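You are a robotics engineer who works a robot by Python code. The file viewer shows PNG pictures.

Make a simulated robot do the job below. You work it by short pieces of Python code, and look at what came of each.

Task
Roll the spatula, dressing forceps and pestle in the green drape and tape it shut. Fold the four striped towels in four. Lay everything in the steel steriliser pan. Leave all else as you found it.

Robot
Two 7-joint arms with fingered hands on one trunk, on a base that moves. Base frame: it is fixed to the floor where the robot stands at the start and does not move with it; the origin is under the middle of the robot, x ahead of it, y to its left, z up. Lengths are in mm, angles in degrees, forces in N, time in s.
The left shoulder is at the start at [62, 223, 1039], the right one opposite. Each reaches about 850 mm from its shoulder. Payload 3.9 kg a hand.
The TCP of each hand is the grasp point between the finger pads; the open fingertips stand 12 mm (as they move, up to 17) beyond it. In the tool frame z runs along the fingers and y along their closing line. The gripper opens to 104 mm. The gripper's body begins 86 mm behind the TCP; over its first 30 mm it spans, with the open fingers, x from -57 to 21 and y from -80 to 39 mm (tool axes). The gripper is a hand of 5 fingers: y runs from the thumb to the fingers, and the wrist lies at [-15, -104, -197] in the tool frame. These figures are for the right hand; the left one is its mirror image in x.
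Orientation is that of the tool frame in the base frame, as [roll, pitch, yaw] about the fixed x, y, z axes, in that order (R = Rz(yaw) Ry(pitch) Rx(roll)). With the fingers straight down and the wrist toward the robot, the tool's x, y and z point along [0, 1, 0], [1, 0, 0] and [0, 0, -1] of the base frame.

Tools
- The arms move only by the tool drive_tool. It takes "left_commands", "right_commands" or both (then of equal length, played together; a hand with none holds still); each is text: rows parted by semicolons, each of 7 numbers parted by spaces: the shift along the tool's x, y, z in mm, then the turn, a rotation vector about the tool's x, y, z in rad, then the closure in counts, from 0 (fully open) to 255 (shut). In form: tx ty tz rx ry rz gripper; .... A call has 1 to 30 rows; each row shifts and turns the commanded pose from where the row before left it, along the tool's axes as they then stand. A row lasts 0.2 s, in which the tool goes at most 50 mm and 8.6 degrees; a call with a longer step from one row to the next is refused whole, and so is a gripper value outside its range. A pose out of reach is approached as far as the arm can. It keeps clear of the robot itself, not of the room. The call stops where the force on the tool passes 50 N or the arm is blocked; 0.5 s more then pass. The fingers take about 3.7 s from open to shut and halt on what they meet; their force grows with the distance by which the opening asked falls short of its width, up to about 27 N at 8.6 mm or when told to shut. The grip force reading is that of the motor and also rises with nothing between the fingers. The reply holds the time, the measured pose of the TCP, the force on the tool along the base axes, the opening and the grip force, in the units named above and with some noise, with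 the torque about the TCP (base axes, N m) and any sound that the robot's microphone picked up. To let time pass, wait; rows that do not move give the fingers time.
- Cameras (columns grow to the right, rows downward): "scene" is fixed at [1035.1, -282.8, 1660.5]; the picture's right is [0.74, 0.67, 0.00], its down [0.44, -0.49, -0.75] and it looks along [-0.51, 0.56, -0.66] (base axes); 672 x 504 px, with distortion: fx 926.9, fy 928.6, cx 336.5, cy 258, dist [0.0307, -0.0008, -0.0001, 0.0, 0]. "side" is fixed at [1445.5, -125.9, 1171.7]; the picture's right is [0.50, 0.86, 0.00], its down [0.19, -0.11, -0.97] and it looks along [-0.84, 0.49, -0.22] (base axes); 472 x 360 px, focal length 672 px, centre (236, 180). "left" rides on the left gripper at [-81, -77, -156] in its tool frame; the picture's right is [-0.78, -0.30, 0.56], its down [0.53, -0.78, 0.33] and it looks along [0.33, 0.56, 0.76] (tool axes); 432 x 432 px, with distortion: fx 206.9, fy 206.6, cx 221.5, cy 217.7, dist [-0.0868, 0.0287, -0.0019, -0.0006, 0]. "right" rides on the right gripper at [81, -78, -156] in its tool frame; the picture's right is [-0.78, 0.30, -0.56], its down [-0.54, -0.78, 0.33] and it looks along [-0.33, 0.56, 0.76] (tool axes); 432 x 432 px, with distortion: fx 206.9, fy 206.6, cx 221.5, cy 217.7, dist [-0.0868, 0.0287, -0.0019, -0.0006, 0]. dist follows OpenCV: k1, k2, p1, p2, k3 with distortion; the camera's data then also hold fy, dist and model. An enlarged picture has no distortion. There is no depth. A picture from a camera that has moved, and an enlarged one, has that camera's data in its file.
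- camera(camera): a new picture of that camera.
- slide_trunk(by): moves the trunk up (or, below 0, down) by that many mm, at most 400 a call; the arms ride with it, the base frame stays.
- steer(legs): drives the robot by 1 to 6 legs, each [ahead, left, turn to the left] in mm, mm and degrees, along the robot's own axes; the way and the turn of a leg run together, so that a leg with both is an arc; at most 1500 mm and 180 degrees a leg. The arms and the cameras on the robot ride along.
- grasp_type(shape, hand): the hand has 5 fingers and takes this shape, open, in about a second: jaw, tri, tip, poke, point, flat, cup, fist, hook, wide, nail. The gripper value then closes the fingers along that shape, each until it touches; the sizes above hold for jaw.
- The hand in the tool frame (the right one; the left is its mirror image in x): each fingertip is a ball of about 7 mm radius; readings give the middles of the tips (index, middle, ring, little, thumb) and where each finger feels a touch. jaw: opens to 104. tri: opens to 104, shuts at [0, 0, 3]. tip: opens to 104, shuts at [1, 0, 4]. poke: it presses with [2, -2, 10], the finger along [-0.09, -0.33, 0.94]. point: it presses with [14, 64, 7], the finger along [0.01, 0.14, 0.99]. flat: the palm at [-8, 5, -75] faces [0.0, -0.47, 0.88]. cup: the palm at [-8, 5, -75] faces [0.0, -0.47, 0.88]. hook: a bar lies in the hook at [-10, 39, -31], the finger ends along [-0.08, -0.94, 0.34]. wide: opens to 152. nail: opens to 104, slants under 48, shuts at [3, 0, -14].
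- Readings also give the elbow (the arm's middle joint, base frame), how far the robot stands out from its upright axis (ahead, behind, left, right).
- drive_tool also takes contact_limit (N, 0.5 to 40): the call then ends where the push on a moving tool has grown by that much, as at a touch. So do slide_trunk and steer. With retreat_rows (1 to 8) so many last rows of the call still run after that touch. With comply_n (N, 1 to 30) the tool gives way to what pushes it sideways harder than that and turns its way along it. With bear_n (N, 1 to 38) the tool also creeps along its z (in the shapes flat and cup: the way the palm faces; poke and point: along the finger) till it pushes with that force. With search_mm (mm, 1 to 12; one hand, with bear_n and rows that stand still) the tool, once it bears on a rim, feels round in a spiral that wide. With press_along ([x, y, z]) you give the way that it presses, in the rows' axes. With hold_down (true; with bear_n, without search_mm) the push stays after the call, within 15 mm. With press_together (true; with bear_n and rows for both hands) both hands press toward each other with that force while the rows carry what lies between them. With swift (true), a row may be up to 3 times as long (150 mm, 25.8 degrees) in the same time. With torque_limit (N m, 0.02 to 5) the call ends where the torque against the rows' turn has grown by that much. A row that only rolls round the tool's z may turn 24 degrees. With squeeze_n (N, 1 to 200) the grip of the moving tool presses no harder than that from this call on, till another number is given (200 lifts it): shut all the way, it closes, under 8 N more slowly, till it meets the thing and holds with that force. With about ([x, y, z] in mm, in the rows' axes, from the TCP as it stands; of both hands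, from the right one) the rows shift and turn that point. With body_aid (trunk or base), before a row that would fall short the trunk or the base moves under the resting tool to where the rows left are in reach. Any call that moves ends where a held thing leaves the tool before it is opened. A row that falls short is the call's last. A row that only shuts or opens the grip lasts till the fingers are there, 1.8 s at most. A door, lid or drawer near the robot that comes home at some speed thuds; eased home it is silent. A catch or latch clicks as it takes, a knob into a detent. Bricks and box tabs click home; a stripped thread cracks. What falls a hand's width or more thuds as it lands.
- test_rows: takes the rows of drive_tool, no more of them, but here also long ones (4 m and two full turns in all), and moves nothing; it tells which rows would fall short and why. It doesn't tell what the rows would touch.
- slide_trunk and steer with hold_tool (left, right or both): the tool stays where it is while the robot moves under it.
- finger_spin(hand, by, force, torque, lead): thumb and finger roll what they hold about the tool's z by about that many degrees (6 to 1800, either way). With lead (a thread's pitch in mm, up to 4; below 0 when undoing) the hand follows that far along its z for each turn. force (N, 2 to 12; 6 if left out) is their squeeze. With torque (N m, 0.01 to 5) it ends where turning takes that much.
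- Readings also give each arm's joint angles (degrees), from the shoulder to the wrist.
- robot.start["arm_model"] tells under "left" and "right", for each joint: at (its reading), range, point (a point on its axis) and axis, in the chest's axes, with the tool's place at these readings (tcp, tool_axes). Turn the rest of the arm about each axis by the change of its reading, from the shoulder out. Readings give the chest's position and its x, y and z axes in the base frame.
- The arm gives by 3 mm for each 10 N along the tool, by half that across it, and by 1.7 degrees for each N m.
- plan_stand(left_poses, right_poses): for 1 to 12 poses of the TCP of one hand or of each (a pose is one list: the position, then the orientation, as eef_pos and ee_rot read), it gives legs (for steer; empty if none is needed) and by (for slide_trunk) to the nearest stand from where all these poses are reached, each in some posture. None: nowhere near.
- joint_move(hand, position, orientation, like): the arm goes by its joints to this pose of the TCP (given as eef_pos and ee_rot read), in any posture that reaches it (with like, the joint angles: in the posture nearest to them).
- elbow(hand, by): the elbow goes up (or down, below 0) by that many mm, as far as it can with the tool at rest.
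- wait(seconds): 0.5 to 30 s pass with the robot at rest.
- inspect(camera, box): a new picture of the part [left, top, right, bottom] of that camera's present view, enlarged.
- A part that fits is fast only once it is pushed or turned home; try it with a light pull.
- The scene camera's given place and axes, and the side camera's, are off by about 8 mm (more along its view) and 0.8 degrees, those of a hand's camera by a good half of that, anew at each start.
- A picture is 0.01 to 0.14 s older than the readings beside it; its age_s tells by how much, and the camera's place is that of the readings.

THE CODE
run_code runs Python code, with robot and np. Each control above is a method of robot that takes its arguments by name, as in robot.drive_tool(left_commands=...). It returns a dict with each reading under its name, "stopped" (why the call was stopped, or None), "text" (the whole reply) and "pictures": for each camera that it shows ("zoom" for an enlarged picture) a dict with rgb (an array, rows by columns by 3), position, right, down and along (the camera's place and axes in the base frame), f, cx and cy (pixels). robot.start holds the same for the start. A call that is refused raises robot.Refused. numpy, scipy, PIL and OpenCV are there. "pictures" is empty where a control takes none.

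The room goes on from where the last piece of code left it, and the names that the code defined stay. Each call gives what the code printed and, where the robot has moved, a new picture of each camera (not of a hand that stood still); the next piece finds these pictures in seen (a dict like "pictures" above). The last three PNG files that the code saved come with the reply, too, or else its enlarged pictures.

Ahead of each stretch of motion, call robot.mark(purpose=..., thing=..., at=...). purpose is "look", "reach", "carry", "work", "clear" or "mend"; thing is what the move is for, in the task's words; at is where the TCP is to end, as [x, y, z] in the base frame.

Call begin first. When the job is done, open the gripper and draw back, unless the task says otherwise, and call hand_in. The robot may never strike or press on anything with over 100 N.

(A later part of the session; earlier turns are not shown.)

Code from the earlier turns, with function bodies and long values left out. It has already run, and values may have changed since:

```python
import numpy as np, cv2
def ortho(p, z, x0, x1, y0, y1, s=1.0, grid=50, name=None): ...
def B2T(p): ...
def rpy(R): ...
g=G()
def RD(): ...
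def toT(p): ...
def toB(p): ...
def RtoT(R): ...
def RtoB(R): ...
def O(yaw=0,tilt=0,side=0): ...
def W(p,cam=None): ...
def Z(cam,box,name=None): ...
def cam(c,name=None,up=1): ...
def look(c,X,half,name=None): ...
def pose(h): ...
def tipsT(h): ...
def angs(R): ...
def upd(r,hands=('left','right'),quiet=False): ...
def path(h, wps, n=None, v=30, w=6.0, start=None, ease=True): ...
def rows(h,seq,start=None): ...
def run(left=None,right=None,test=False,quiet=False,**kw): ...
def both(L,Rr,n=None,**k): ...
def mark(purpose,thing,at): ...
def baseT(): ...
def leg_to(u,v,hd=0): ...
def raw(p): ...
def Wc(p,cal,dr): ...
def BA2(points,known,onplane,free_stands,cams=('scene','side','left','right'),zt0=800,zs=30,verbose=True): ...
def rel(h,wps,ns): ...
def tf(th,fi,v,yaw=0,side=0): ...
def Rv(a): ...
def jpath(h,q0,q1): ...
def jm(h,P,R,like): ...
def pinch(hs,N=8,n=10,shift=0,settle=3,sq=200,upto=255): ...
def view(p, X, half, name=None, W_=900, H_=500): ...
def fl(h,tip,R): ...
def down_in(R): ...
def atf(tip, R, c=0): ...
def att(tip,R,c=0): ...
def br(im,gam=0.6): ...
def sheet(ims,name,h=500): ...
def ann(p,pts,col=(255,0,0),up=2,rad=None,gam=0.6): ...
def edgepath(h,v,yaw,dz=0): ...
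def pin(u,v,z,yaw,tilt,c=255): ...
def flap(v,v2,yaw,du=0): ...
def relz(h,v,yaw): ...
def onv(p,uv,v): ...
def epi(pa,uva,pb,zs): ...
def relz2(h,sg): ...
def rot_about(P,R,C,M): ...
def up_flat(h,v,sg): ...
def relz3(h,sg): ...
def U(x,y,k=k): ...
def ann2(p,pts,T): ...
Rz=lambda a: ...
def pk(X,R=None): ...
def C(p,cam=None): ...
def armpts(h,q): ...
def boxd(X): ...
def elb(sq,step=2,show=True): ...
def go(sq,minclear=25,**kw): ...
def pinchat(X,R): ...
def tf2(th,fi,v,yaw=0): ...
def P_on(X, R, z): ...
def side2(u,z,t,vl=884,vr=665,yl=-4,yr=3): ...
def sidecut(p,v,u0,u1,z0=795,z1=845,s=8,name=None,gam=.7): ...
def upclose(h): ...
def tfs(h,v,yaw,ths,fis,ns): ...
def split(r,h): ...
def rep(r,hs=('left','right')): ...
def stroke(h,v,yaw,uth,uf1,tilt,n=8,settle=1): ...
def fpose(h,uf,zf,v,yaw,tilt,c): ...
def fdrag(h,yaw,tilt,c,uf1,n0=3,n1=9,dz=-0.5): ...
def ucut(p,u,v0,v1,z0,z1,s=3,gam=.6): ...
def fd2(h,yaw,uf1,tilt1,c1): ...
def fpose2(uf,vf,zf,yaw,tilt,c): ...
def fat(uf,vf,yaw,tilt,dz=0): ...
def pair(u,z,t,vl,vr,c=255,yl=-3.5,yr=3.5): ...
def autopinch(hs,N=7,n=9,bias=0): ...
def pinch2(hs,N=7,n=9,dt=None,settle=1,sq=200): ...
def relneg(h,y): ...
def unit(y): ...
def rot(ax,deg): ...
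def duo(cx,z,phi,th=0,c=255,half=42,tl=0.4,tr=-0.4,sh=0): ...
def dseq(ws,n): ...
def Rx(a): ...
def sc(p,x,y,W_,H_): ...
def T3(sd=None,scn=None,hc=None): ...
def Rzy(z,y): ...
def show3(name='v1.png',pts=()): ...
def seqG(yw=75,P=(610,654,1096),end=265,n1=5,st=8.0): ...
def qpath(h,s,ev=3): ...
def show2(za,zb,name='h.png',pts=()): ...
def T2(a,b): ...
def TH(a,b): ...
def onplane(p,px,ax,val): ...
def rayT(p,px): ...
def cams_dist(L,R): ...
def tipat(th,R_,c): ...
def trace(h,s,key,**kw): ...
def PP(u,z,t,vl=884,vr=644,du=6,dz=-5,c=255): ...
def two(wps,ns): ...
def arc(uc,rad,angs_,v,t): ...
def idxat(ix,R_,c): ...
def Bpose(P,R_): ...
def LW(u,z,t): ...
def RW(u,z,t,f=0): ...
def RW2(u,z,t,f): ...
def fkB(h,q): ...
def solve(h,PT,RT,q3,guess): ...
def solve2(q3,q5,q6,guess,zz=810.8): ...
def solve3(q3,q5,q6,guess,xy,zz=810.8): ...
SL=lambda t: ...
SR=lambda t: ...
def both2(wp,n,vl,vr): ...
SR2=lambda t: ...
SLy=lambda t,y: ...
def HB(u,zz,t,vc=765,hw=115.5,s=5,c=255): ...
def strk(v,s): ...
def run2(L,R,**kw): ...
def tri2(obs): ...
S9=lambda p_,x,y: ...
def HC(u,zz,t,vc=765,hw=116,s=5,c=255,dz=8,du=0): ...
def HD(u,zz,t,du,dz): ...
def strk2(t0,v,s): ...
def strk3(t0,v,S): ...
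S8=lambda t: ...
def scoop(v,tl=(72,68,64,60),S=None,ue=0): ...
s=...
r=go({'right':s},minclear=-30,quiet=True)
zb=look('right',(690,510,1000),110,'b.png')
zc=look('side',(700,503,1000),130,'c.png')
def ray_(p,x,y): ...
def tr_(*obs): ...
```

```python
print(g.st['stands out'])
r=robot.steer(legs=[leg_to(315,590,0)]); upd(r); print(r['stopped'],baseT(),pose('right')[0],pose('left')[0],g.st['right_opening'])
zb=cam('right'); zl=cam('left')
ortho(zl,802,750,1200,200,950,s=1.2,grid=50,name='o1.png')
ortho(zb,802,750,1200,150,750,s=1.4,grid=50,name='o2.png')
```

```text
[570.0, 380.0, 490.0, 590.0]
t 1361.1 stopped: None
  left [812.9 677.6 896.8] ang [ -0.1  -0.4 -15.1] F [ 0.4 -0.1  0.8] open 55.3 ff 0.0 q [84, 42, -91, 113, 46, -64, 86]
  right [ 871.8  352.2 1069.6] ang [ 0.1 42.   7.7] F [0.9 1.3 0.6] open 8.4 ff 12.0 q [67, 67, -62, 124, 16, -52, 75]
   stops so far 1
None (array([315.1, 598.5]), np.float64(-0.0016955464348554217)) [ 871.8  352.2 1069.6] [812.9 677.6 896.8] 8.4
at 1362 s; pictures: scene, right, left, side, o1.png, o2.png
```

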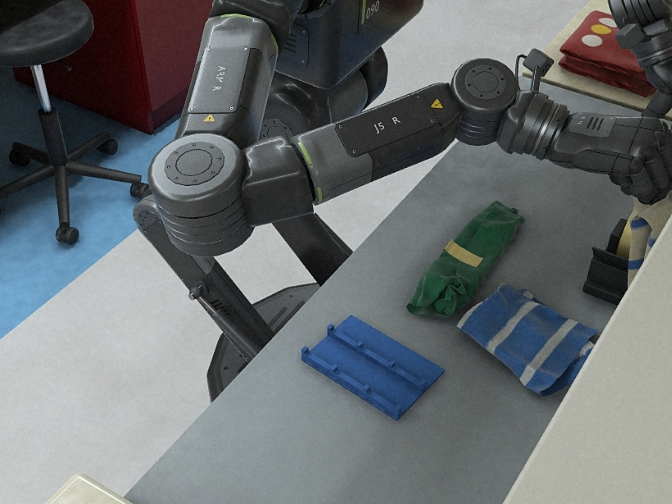

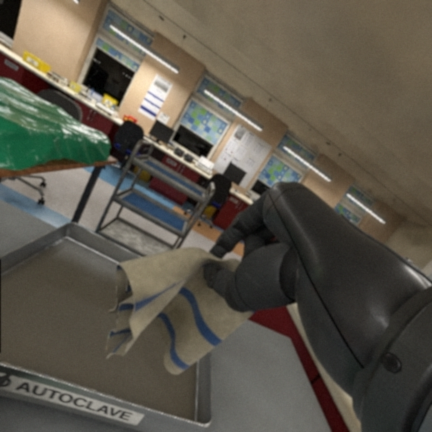

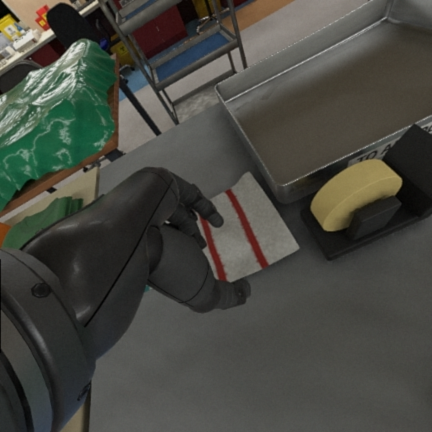

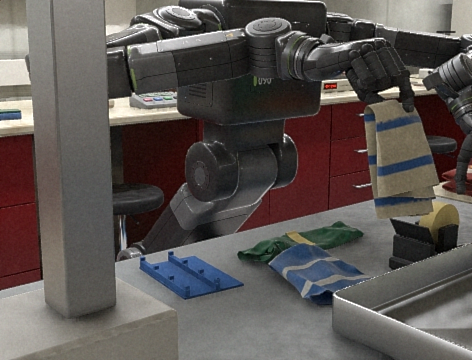

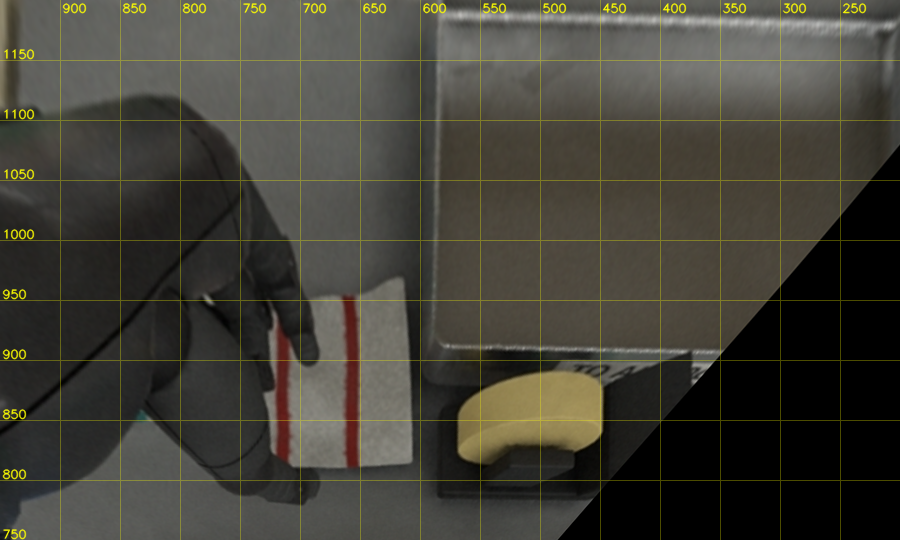

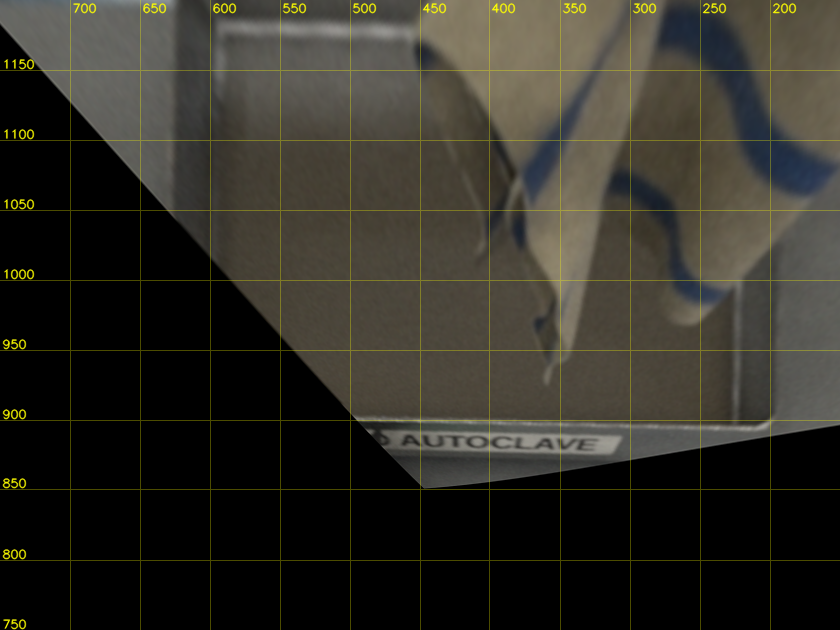

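```python
s=rel('right',[[((960,335,1050),S8(33),255),((1050,318,1015),S8(25),255),((1112,312,968),S8(22),255)]],[14])
r=go({'right':s},minclear=-30,quiet=True); print(r['stopped']); rep(r,('right',)); print(g.st['right_opening'],g.st['right_finger_force'])
zb=look('right',(1110,312,890),110,'b.png')
za=look('left',(1110,312,890),130,'a.png')
```

```text
right arm clearance 181 at row 0 [ 482.   92. 1055.] | end elbow [ 641.  258. 1084.] q [ 78.  23. -50.  35.  57. -37.   5.] ikerr 0.0
None
right [[1119.2, 314.1, 969.9], [1087.8, 296.1, 1021.2], [1084.6, 278.3, 1025.8], [1103.5, 312.0, 963.3]] Nt,Nf [ 1881.2 -1881. ] [-0.08, 0.07, -0.09] [0.3, 0.7, 0.2] c 255
7.6 12.0
at 1368 s; pictures: scene, right, side, b.png, a.png
```

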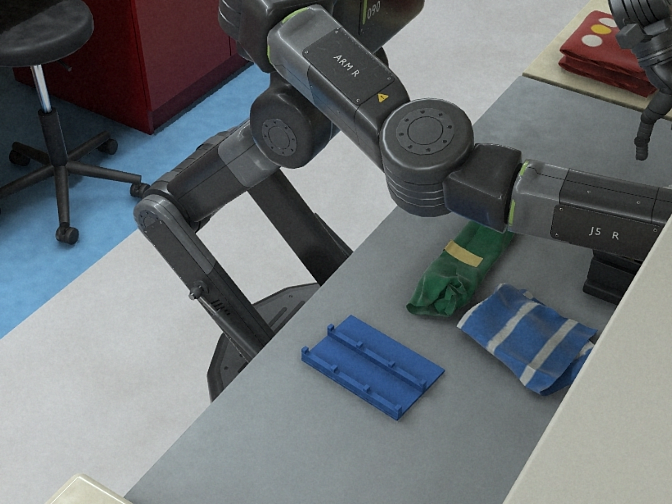

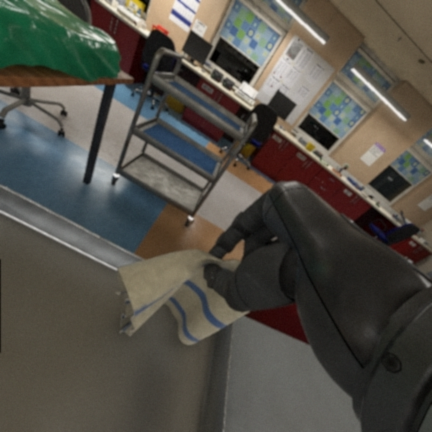

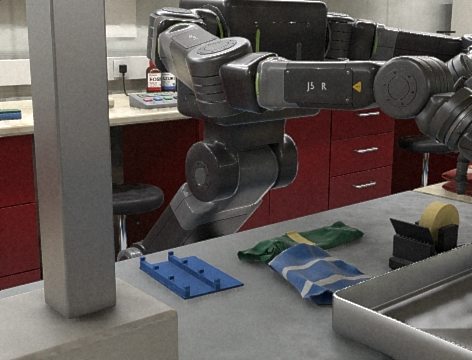

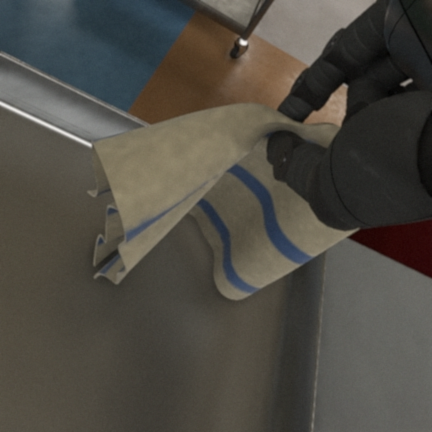

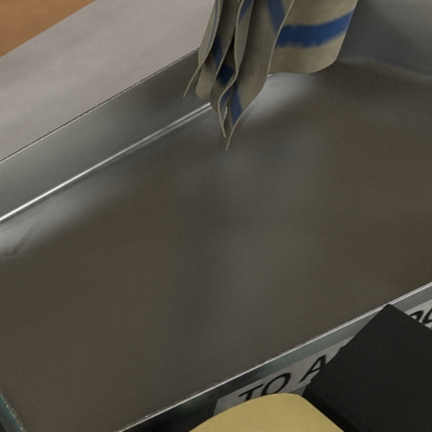

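```python
for a_ in [(95,277),(117,283),(232,298),(190,215),(88,192)]:
    print(a_,[ (b_,*tr_((zb,*a_),(za,*b_))) for b_ in [(226,150),(335,62),(310,72),(268,73),(184,96),(224,137)] if tr_((zb,*a_),(za,*b_))[1]<6])
def onz(p,x,y,z):
    o,d=ray_(p,x,y); return (o+d*(z-o[2])/d[2]).round(0)
print('far floor edge',onz(zb,5,105,803),onz(zb,85,143,803),onz(za,5,218,803),onz(za,205,105,803))
print('right floor edge',onz(zb,290,290,803),onz(zb,277,420,803),'rim',onz(zb,324,260,855),onz(zb,313,425,855))
print('far rim',onz(zb,5,57,855),onz(zb,145,123,855),onz(za,5,158,855),onz(za,195,52,855))
```

```text
(95, 277) [((226, 150), array([1086.,  351.,  818.]), np.float64(0.8)), ((268, 73), array([1064.,  352.,  870.]), np.float64(2.3)), ((224, 137), array([1084.,  353.,  828.]), np.float64(3.2))]
(117, 283) [((226, 150), array([1092.,  340.,  810.]), np.float64(4.8)), ((268, 73), array([1069.,  344.,  865.]), np.float64(0.9))]
(232, 298) [((335, 62), array([1092.,  272.,  835.]), np.float64(1.2)), ((310, 72), array([1099.,  275.,  829.]), np.float64(5.4))]
(190, 215) [((224, 137), array([1156.,  301.,  784.]), np.float64(3.5))]
(88, 192) [((184, 96), array([1106.,  377.,  859.]), np.float64(0.4))]
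far floor edge [1169.  457.  803.] [1167.  398.  803.] [1179.  496.  803.] [1178.  304.  803.]
right floor edge [1125.  218.  803.] [1053.  216.  803.] rim [1126.  222.  855.] [1043.  223.  855.]
far rim [1165.  461.  855.] [1165.  369.  855.] [1167.  491.  855.] [1160.  333.  855.]
at 1368 s; pictures: none, as the robot has not moved
```

```python
s=rel('right',[[((1030,310,975),S8(16),255),((968,308,968),S8(11),255),((958,308,952),S8(10),255),((980,308,930),S8(10),255),((1015,308,898),S8(12),255)]],[22])
e=rel('right',[((1075,308,838),S8(18),255)],[1])
print(robot.test_rows(right_commands=rows('right',s+[e[-1]]))['text'][:300])
r=go({'right':s},minclear=-30,quiet=True); print(r['stopped']); rep(r,('right',)); print(g.st['right_opening'],g.st['right_finger_force'])
zb=look('right',(980,308,840),110,'b.png')
za=look('left',(990,308,840),110,'a.png')
zc=look('side',(990,308,860),110,'c.png')
```

```text
every row is in reach
right fingertips at the last pose, as now bent (base frame): [[1014.0, 472.0, 838.0], [990.0, 449.0, 892.0], [989.0, 432.0, 896.0], [990.0, 419.0, 898.0], [999.0, 467.0, 833.0]]
right arm clearance 171 at row 21 [ 583.  183. 1037.] | end elbow [ 583.  183. 1037.] q [ 65.  38. -53.  66.  51. -49.  25.] ikerr 0.0
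None
right [[1022.6, 309.3, 898.1], [1001.1, 290.9, 954.3], [998.6, 273.2, 959.2], [1005.9, 307.3, 894.5]] Nt,Nf [ 15.1 -14.7] [-0.08, 0.08, -0.06] [0.4, 0.6, 0.4] c 255
7.6 12.0
at 1374 s; pictures: scene, right, side, b.png, a.png, c.png
```

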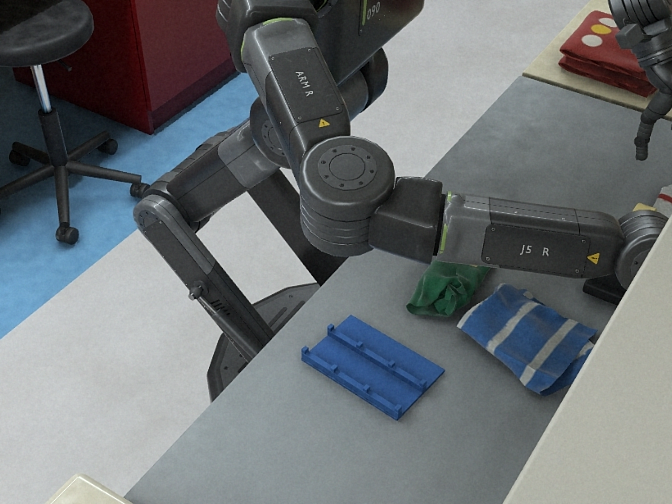

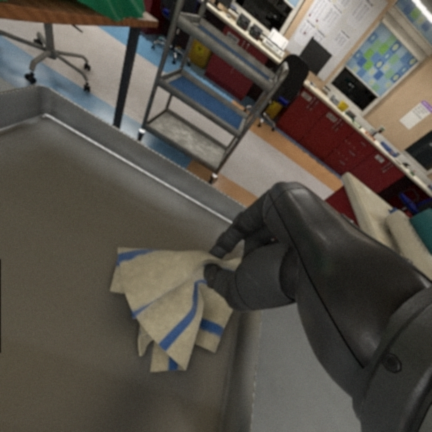

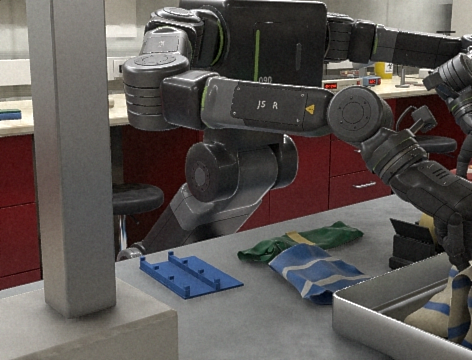

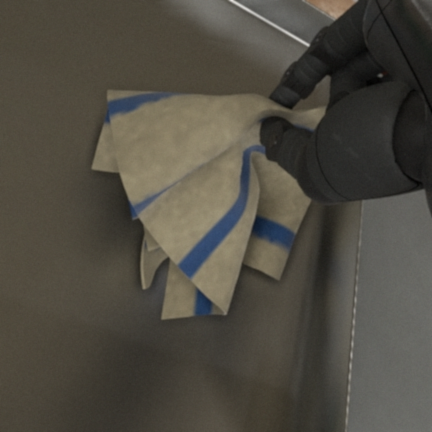

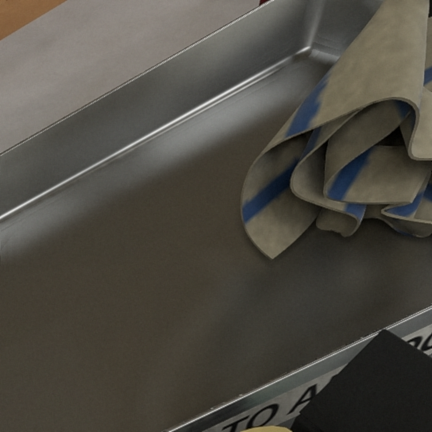

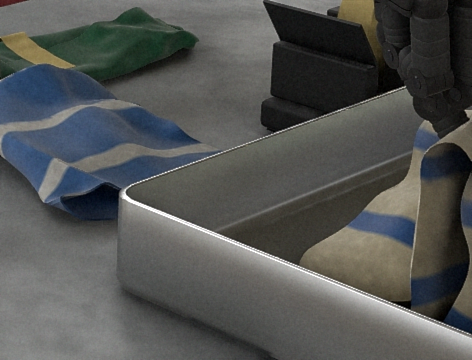

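```python
mark('mend','beige towel',(1132,308,965))
s=rel('right',[[((1030,308,945),S8(15),255),((1075,308,975),S8(22),255),((1132,308,967),S8(28),255)]],[14])
r=go({'right':s},minclear=-30,quiet=True); print(r['stopped']); rep(r,('right',)); print(g.st['right_opening'],g.st['right_finger_force'])
zb=look('right',(1125,312,890),110,'b.png')
za=look('left',(1125,312,860),110,'a.png')
```

```text
right arm clearance 178 at row 0 [ 584.  180. 1044.] | end elbow [ 646.  274. 1083.] q [ 78.  20. -47.  28.  61. -29.  -4.] ikerr 0.0
None
right [[1139.6, 309.6, 969.3], [1102.9, 291.7, 1017.0], [1099.1, 274.0, 1021.1], [1126.2, 307.8, 962.5]] Nt,Nf [-24.6  25.1] [-0.1, 0.11, -0.12] [0.4, 0.9, 0.5] c 255
7.4 12.0
at 1378 s; pictures: scene, right, side, b.png, a.png
```

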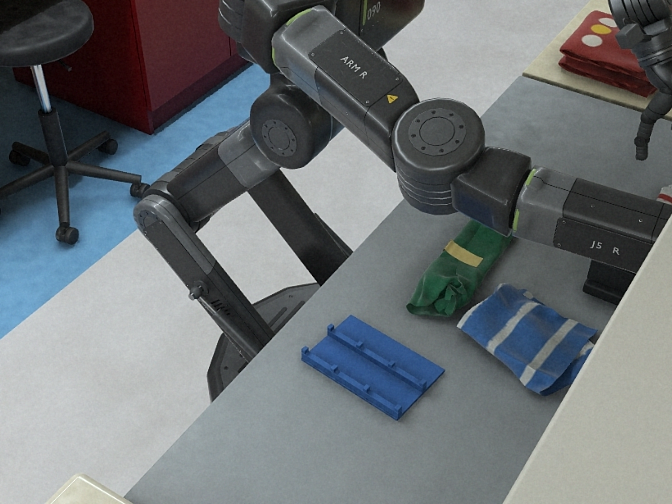

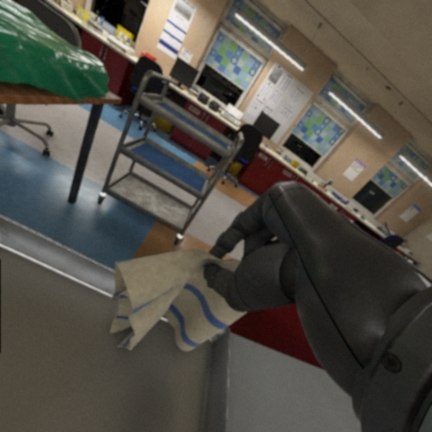

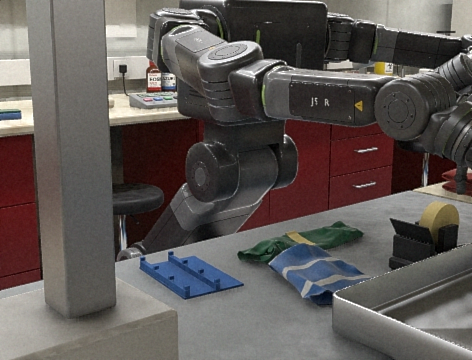

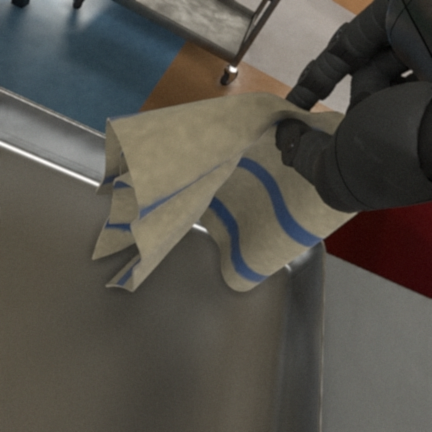

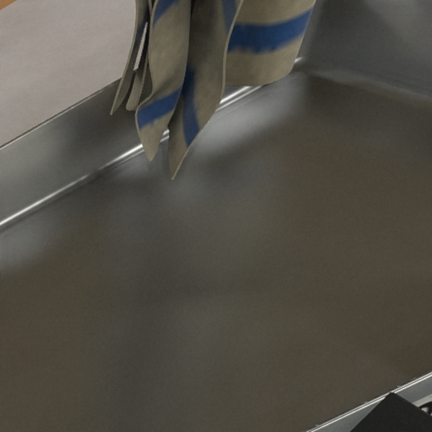

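```python
mark('carry','beige towel',(985,308,826))
s=rel('right',[[((1131,308,952),S8(28),255),((1115,308,944),S8(28),255),((1085,308,936),S8(28),255),((1055,308,924),S8(28),255)]],[10])
r=go({'right':s},minclear=-30,quiet=True); print(r['stopped']); rep(r,('right',))
zb=look('right',(1075,312,860),110,'b.png')
za=look('left',(1075,312,840),110,'a.png')
```

```text
right arm clearance 146 at row 9 [ 579.  196. 1012.] | end elbow [ 579.  196. 1012.] q [ 60.  35. -45.  65.  40. -34.  25.] ikerr 0.0
None
right [[1061.9, 309.0, 925.2], [1025.5, 290.7, 973.0], [1021.8, 273.0, 977.1], [1048.5, 307.0, 918.4]] Nt,Nf [-27.5  27.9] [-0.1, 0.12, -0.09] [0.8, 1.0, 0.4] c 255
at 1381 s; pictures: scene, right, side, b.png, a.png
```

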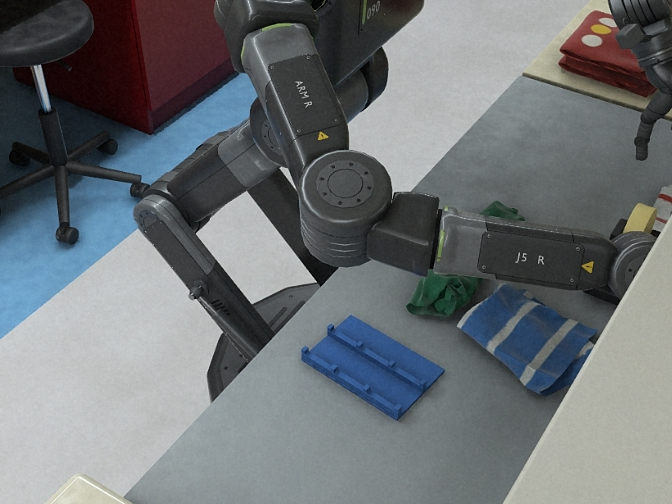

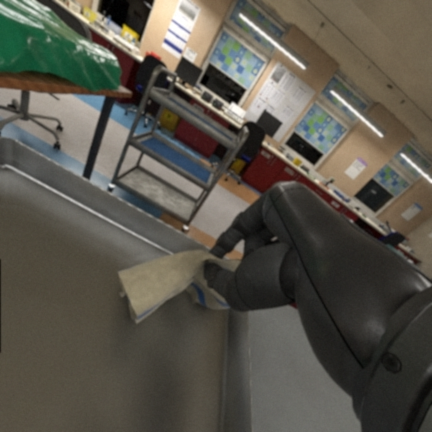

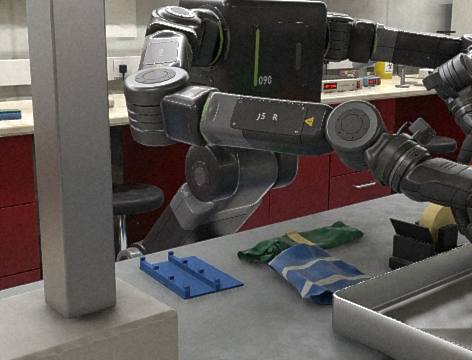

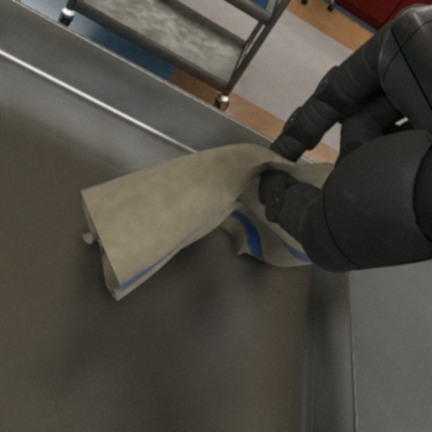

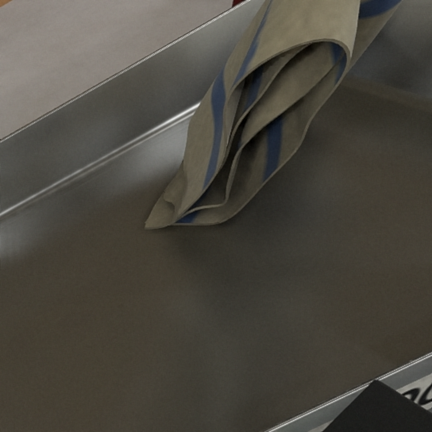

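```python
s=rel('right',[[((1032,308,907),S8(28),255),((1011,308,884),S8(27),255),((997,308,860),S8(25),255),((990,308,843),S8(23),255)]],[10])
r=go({'right':s},minclear=-30,quiet=True); print(r['stopped']); rep(r,('right',))
zb=look('right',(1040,312,820),110,'b.png')
za=look('left',(1040,312,820),110,'a.png')
zc=look('side',(990,308,840),90,'c.png')
```

```text
right arm clearance 107 at row 9 [530. 174. 973.] | end elbow [530. 174. 973.] q [ 46.  40. -42.  77.  33. -36.  32.] ikerr 0.0
None
right [[998.1, 309.3, 843.9], [966.2, 291.1, 894.8], [962.8, 273.3, 899.2], [984.1, 307.4, 838.3]] Nt,Nf [-45.6  46.2] [-0.08, 0.08, -0.08] [0.3, 0.7, 0.6] c 255
at 1384 s; pictures: scene, right, side, b.png, a.png, c.png
```

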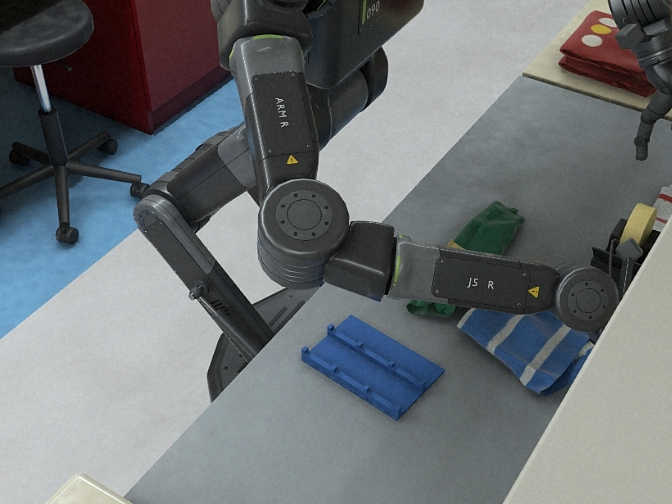

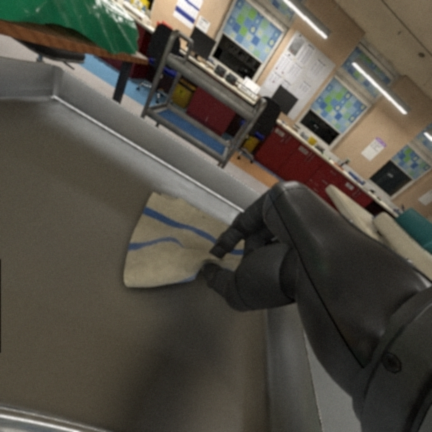

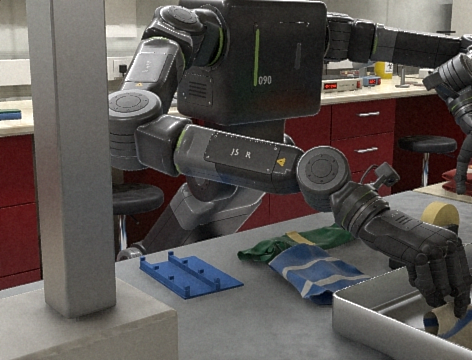

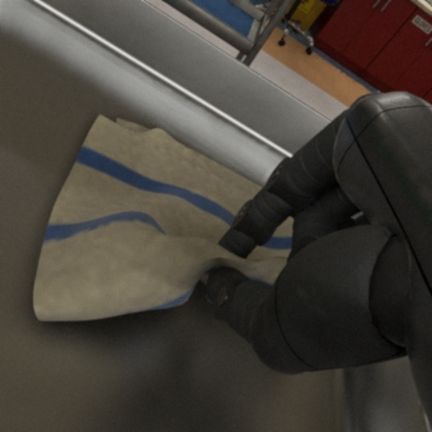

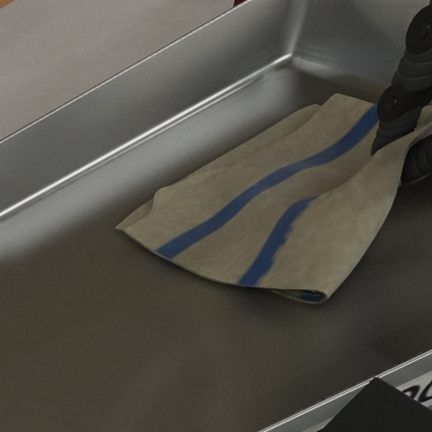

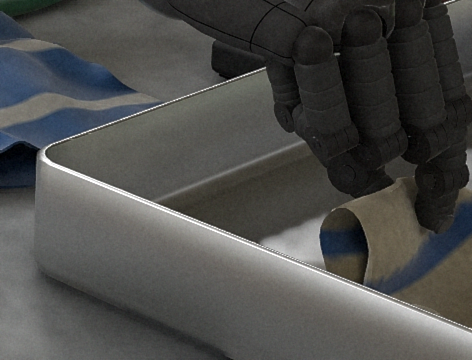

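```python
s=rel('right',[((987,308,827),S8(22),255)],[3])
run(right=s,quiet=True)
mark('clear','beige towel',(948,308,925))
s=rel('right',[((985,308,827),S8(22),195),[((968,308,833),S8(22),170),((953,308,855),S8(21),160),((948,308,925),S8(20),150)]],[3,9])
r=trace('right',s,None) if False else run(right=s,quiet=True); print(r['stopped']); rep(r,('right',))
zb=look('right',(1040,312,810),110,'b.png')
za=look('left',(1040,312,810),110,'a.png')
ortho(zb,808,900,1200,200,500,s=2.5,grid=25,name='o1.png')
```

```text
None
right [[975.1, 309.0, 931.5], [929.2, 292.9, 967.1], [922.9, 275.1, 972.7], [921.6, 308.5, 912.8]] Nt,Nf [ 4.  -3.6] [-0.07, 0.11, -0.06] [0.7, 0.7, 0.4] c 150
at 1388 s; pictures: scene, right, side, b.png, a.png, o1.png
```

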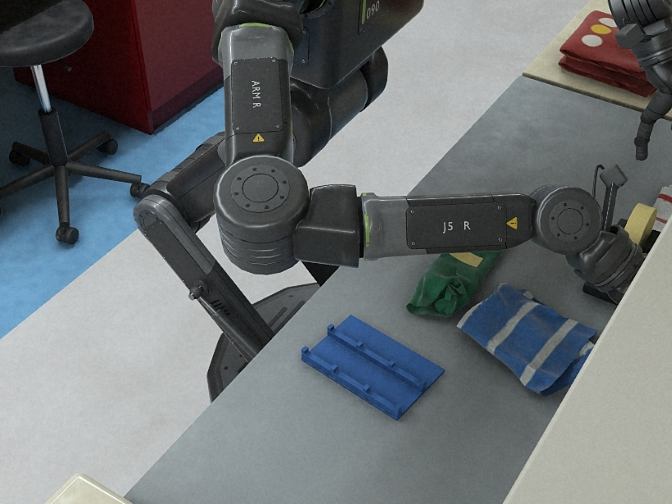

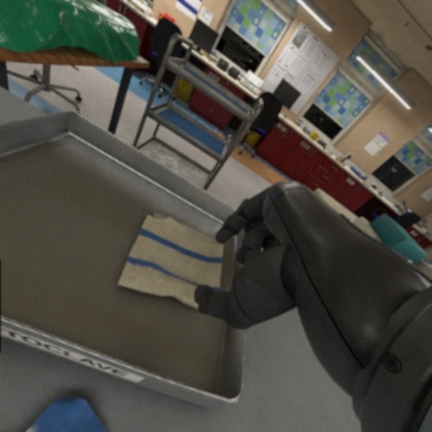

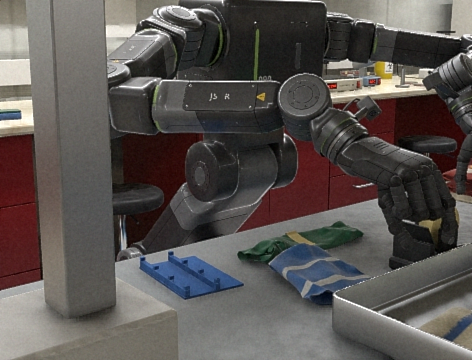

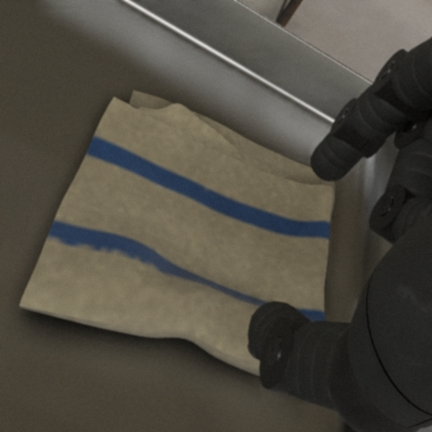

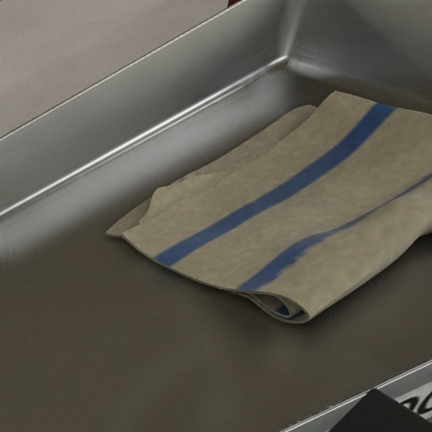

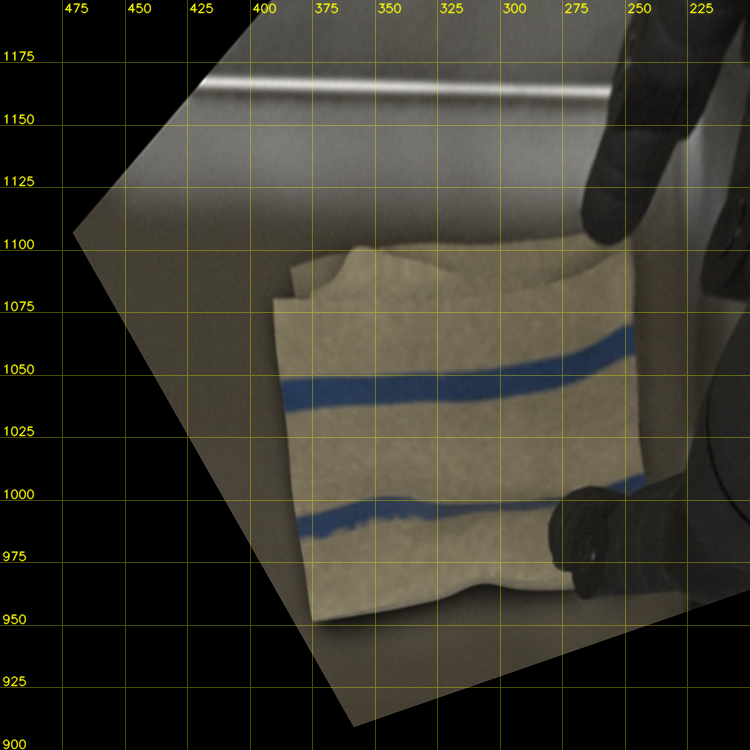

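```python
zl=cam('left'); ortho(zl,810,760,1020,560,820,s=3,grid=25,name='o1.png')
mark('reach','white towel',(897,680,818))
L=rel('left',[[((865,679,875),O(0,0,-15),120),((897,680,829),O(0,0,-15),120)]],[12])
R=rel('right',[[((900,325,940),S8(28),140),((770,400,910),S8(45),115)]],[12])
print(cams_dist(L,R))
r=go({'left':L,'right':R},minclear=-30,quiet=True); print(r['stopped']); rep(r,('left','right'))
za=look('left',(885,680,810),110,'a.png')
```

```text
253.0
left arm clearance 142 at row 11 [ 590.  971. 1008.] | end elbow [ 590.  971. 1008.] q [ 61.  31. -68.  89.  40. -60.  62.] ikerr 0.0
right arm clearance 94 at row 10 [419. 223. 930.] | end elbow [341. 159. 904.] q [ -1.  42. -24. 134. -23. -45.  63.] ikerr 0.0
None
left [[931.8, 678.9, 825.2], [893.5, 701.4, 872.1], [889.9, 718.0, 876.6], [861.3, 680.0, 826.7]] Nt,Nf [ 1.6 -1.2] [0.03, 0.08, -0.02] [0.6, 0.0, 0.4] c 120
right [[797.2, 400.8, 932.4], [736.0, 384.8, 940.7], [728.1, 367.1, 943.1], [746.5, 400.9, 883.0]] Nt,Nf [ 7.5 -6.8] [-0.09, 0.14, -0.16] [0.8, 1.3, 0.7] c 115
at 1392 s; pictures: scene, right, left, side, o1.png, a.png
```

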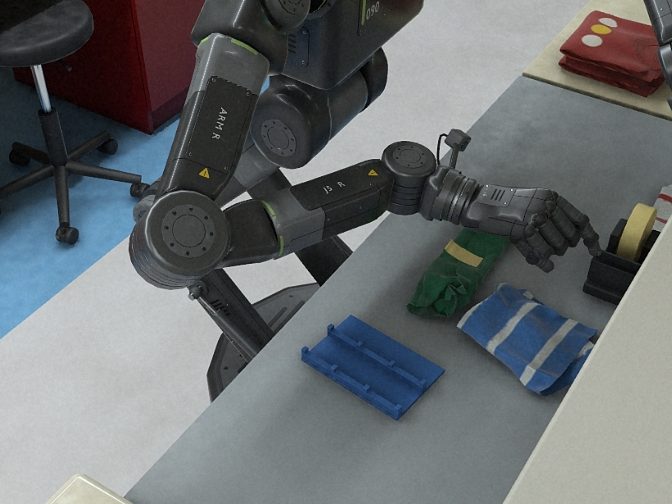

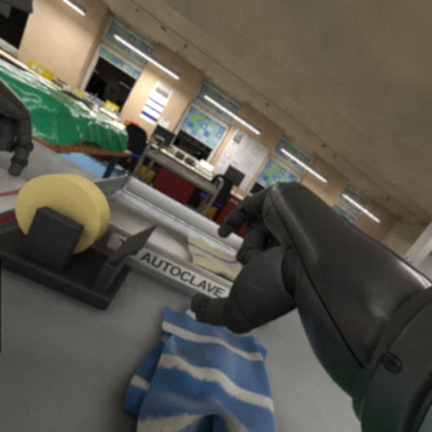

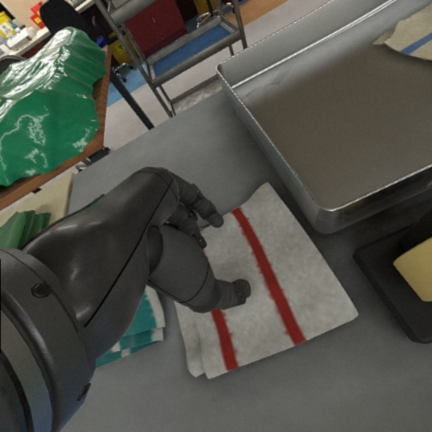

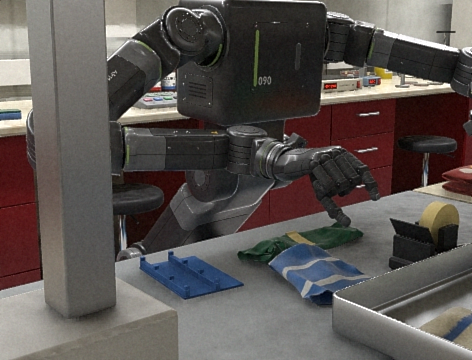

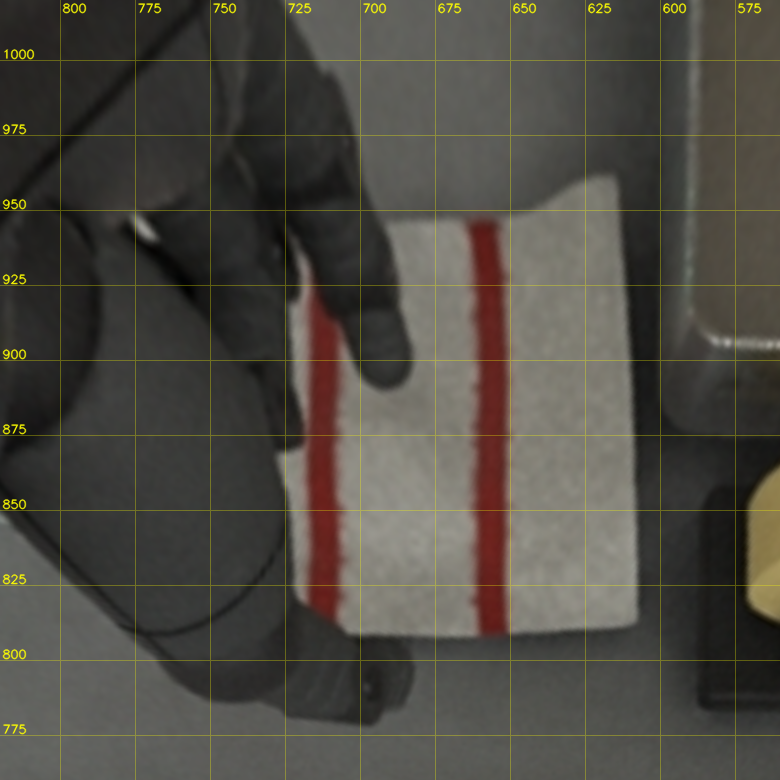

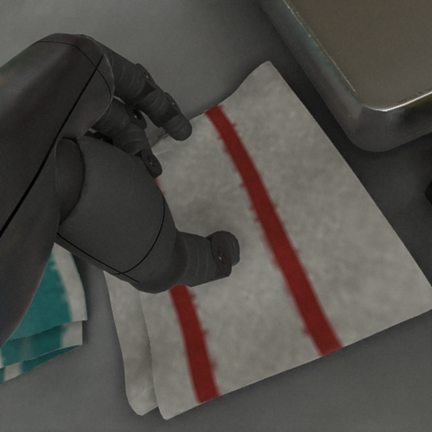

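```python
s=rel('left',[((890,681,817),O(0,0,-15),120)]*2,[2,3])
r=run(left=s,bear_n=4,quiet=True); rep(r,('left',))
mark('carry','white towel',(700,688,815))
z=pose('left')[0][2]
s=rel('left',[[((700,688,z),O(0,0,-15),120)]],[12])
r=run(left=s,bear_n=4,quiet=True); rep(r,('left',)); print(r['stopped'])
ps=cam('scene'); ortho(ps,810,560,830,560,830,s=3,grid=25,name='o1.png')
```

```text
left [[924.8, 679.1, 811.8], [886.1, 701.9, 858.2], [882.5, 718.6, 862.5], [855.3, 679.4, 812.9]] Nt,Nf [3.4 0.3] [0.03, 0.12, -0.04] [1.0, 0.8, 3.9] c 120
left [[725.3, 685.8, 811.2], [695.7, 707.4, 860.4], [692.7, 726.4, 863.0], [677.8, 685.7, 811.7]] Nt,Nf [1.1 3.7] [0.04, -0.01, -0.01] [1.6, -0.2, 4.8] c 120
None
at 1396 s; pictures: scene, left, side, o1.png
```

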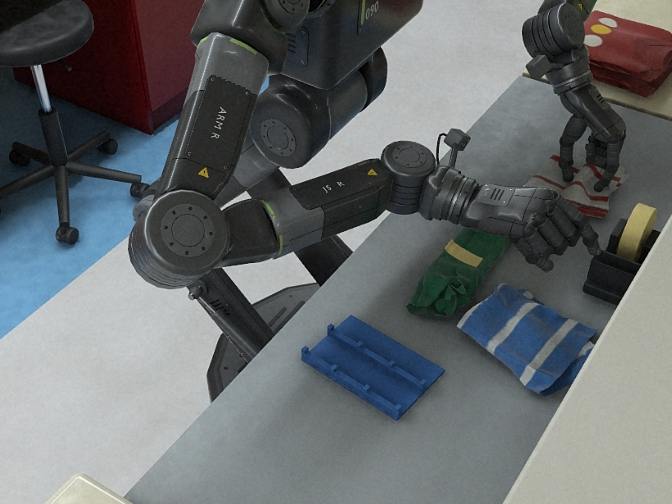

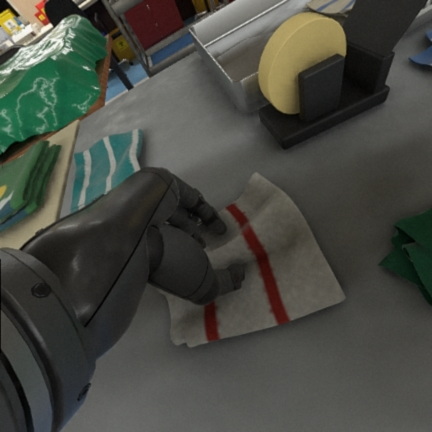

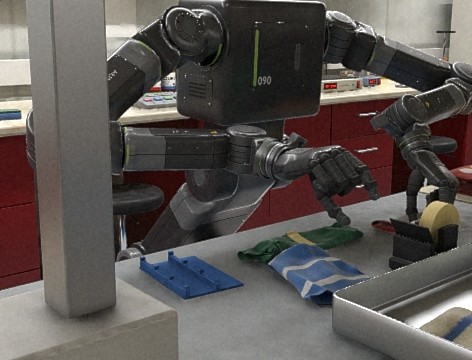

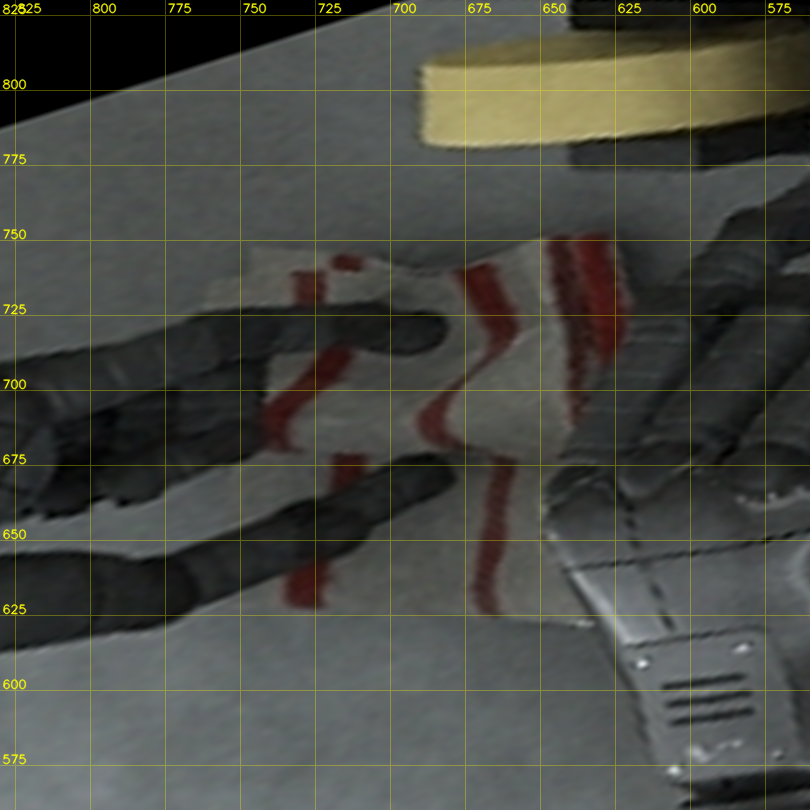

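```python
z=pose('left')[0][2]
s=rel('left',[((700,688,z),O(0,0,-15),112)],[4])
r=run(left=s,bear_n=3,quiet=True); rep(r,('left',))
r=robot.steer(legs=[leg_to(141,755,0)],hold_tool='left'); upd(r); print(r['stopped'],baseT())
rep(r,('left','right'))
ps=cam('scene'); ortho(ps,810,560,830,560,830,s=3,grid=25,name='o1.png')
```

```text
left [[735.5, 686.6, 811.5], [694.9, 708.3, 859.9], [691.6, 725.6, 863.4], [658.6, 687.2, 813.0]] Nt,Nf [1.  2.9] [0.04, 0.0, -0.02] [-0.4, 0.1, 3.9] c 112
t 1402.8 stopped: None
  left [702.3 687.6 815.2] ang [  0.   -0.2 -14.8] F [-0.   1.6  6.4] open 41.4 ff 0.5 q [72, 12, -87, 80, 36, -62, 84]
  right [597.8 556.1 910.9] ang [-0.4 44.9  8.1] F [0.8 1.6 0.6] open 56.0 ff 0.0 q [27, 62, -59, 134, -33, -58, 94]
   stops so far 1
None (array([141.1, 755.2]), np.float64(-0.2016955464348547))
left [[727.3, 686.5, 811.4], [698.6, 708.3, 860.0], [695.2, 725.6, 863.4], [673.4, 686.8, 812.1]] Nt,Nf [1.4 5. ] [0.01, -0.01, -0.02] [-0.3, 1.6, 6.4] c 112
right [[625.1, 556.4, 932.7], [563.9, 540.6, 940.8], [555.9, 522.9, 943.2], [574.5, 556.7, 883.2]] Nt,Nf [ 5.6 -5. ] [-0.1, 0.1, -0.25] [0.5, 1.7, 0.6] c 115
at 1403 s; pictures: scene, right, left, side, o1.png
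```

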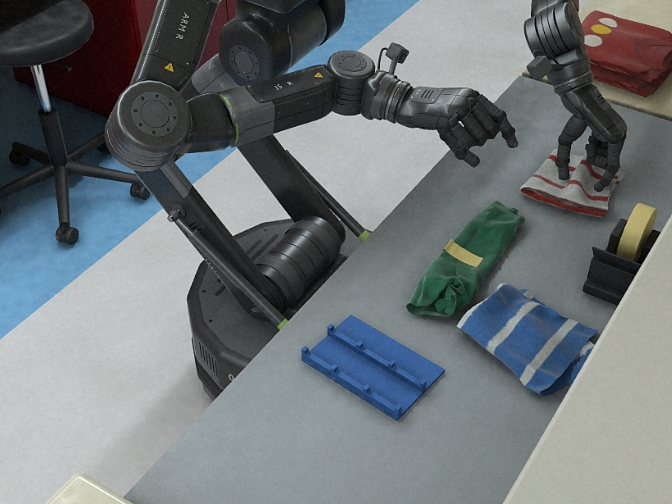

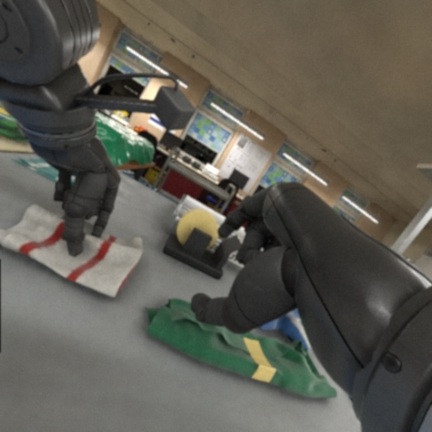

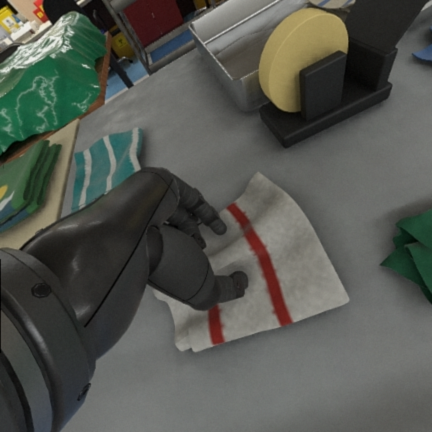

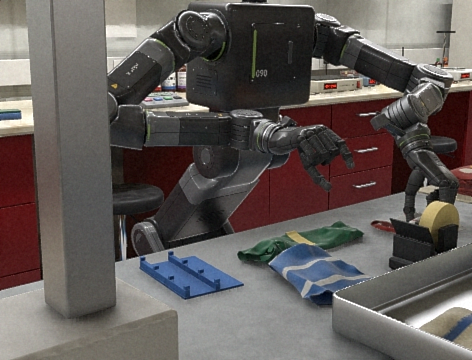

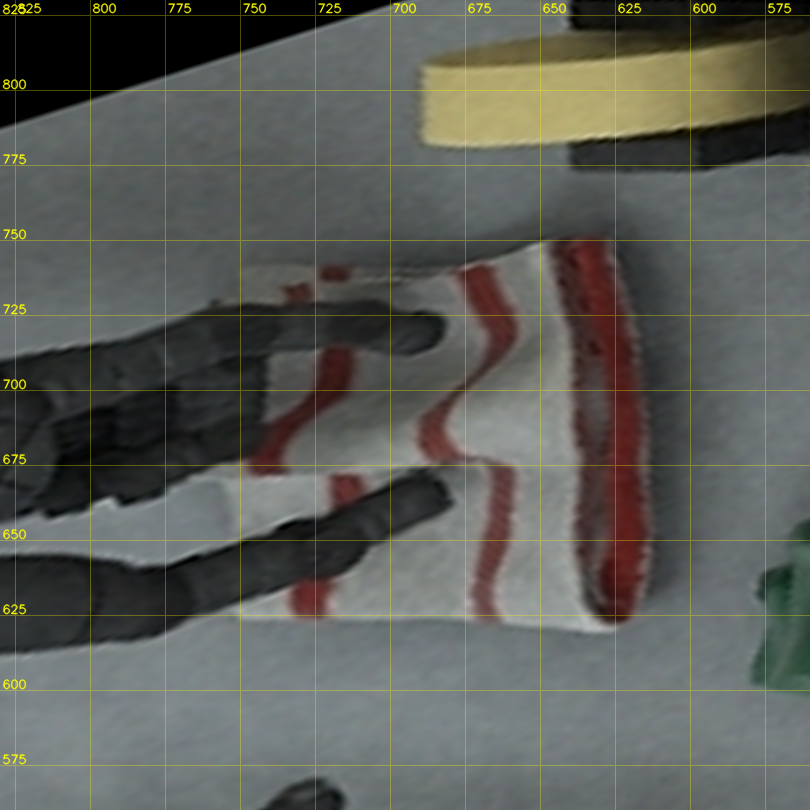

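```python
S20=lambda t:O(0,t,20)
mark('carry','white towel',(540,690,816))
L=rel('left',[((690,688,816),O(0,0,-15),102),[((540,690,816),O(0,0,-15),102)]],[3,11])
L=[(p_,R_,c_ if i<8 else 110) for i,(p_,R_,c_) in enumerate(L)]
R=rel('right',[[((520,560,915),O(0,50,14),115),((440,585,880),S20(58),115),((422,600,845),S20(62),115)]],[14])
print(cams_dist(L,R))
r=go({'left':L,'right':R},minclear=-30,quiet=True); print(r['stopped']); rep(r,('left','right'))
ps=cam('scene'); ortho(ps,810,400,670,560,830,s=3,grid=25,name='o1.png')
```

```text
171.0
left arm clearance 114 at row 13 [ 428. 1057.  972.] | end elbow [ 428. 1057.  972.] q [ 58.  18. -84. 114.  19. -85.  96.] ikerr 0.0
right arm clearance 150 at row 0 [381. 513. 973.] | end elbow [149. 255. 972.] q [  -4.   60.  -71.  127. -103.  -68.  129.] ikerr 0.0
None
left [[577.0, 689.8, 812.1], [536.1, 710.7, 859.3], [533.7, 729.3, 862.0], [502.5, 689.5, 813.4]] Nt,Nf [ 1.1 -0.3] [0.03, 0.05, -0.03] [0.1, 0.2, 0.8] c 110
right [[442.5, 601.4, 873.3], [385.5, 575.5, 861.4], [380.6, 556.6, 859.6], [408.4, 601.2, 811.3]] Nt,Nf [ 37.6 -36. ] [-0.11, 0.21, -0.26] [0.6, 2.1, 1.6] c 115
at 1407 s; pictures: scene, right, left, side, o1.png
```

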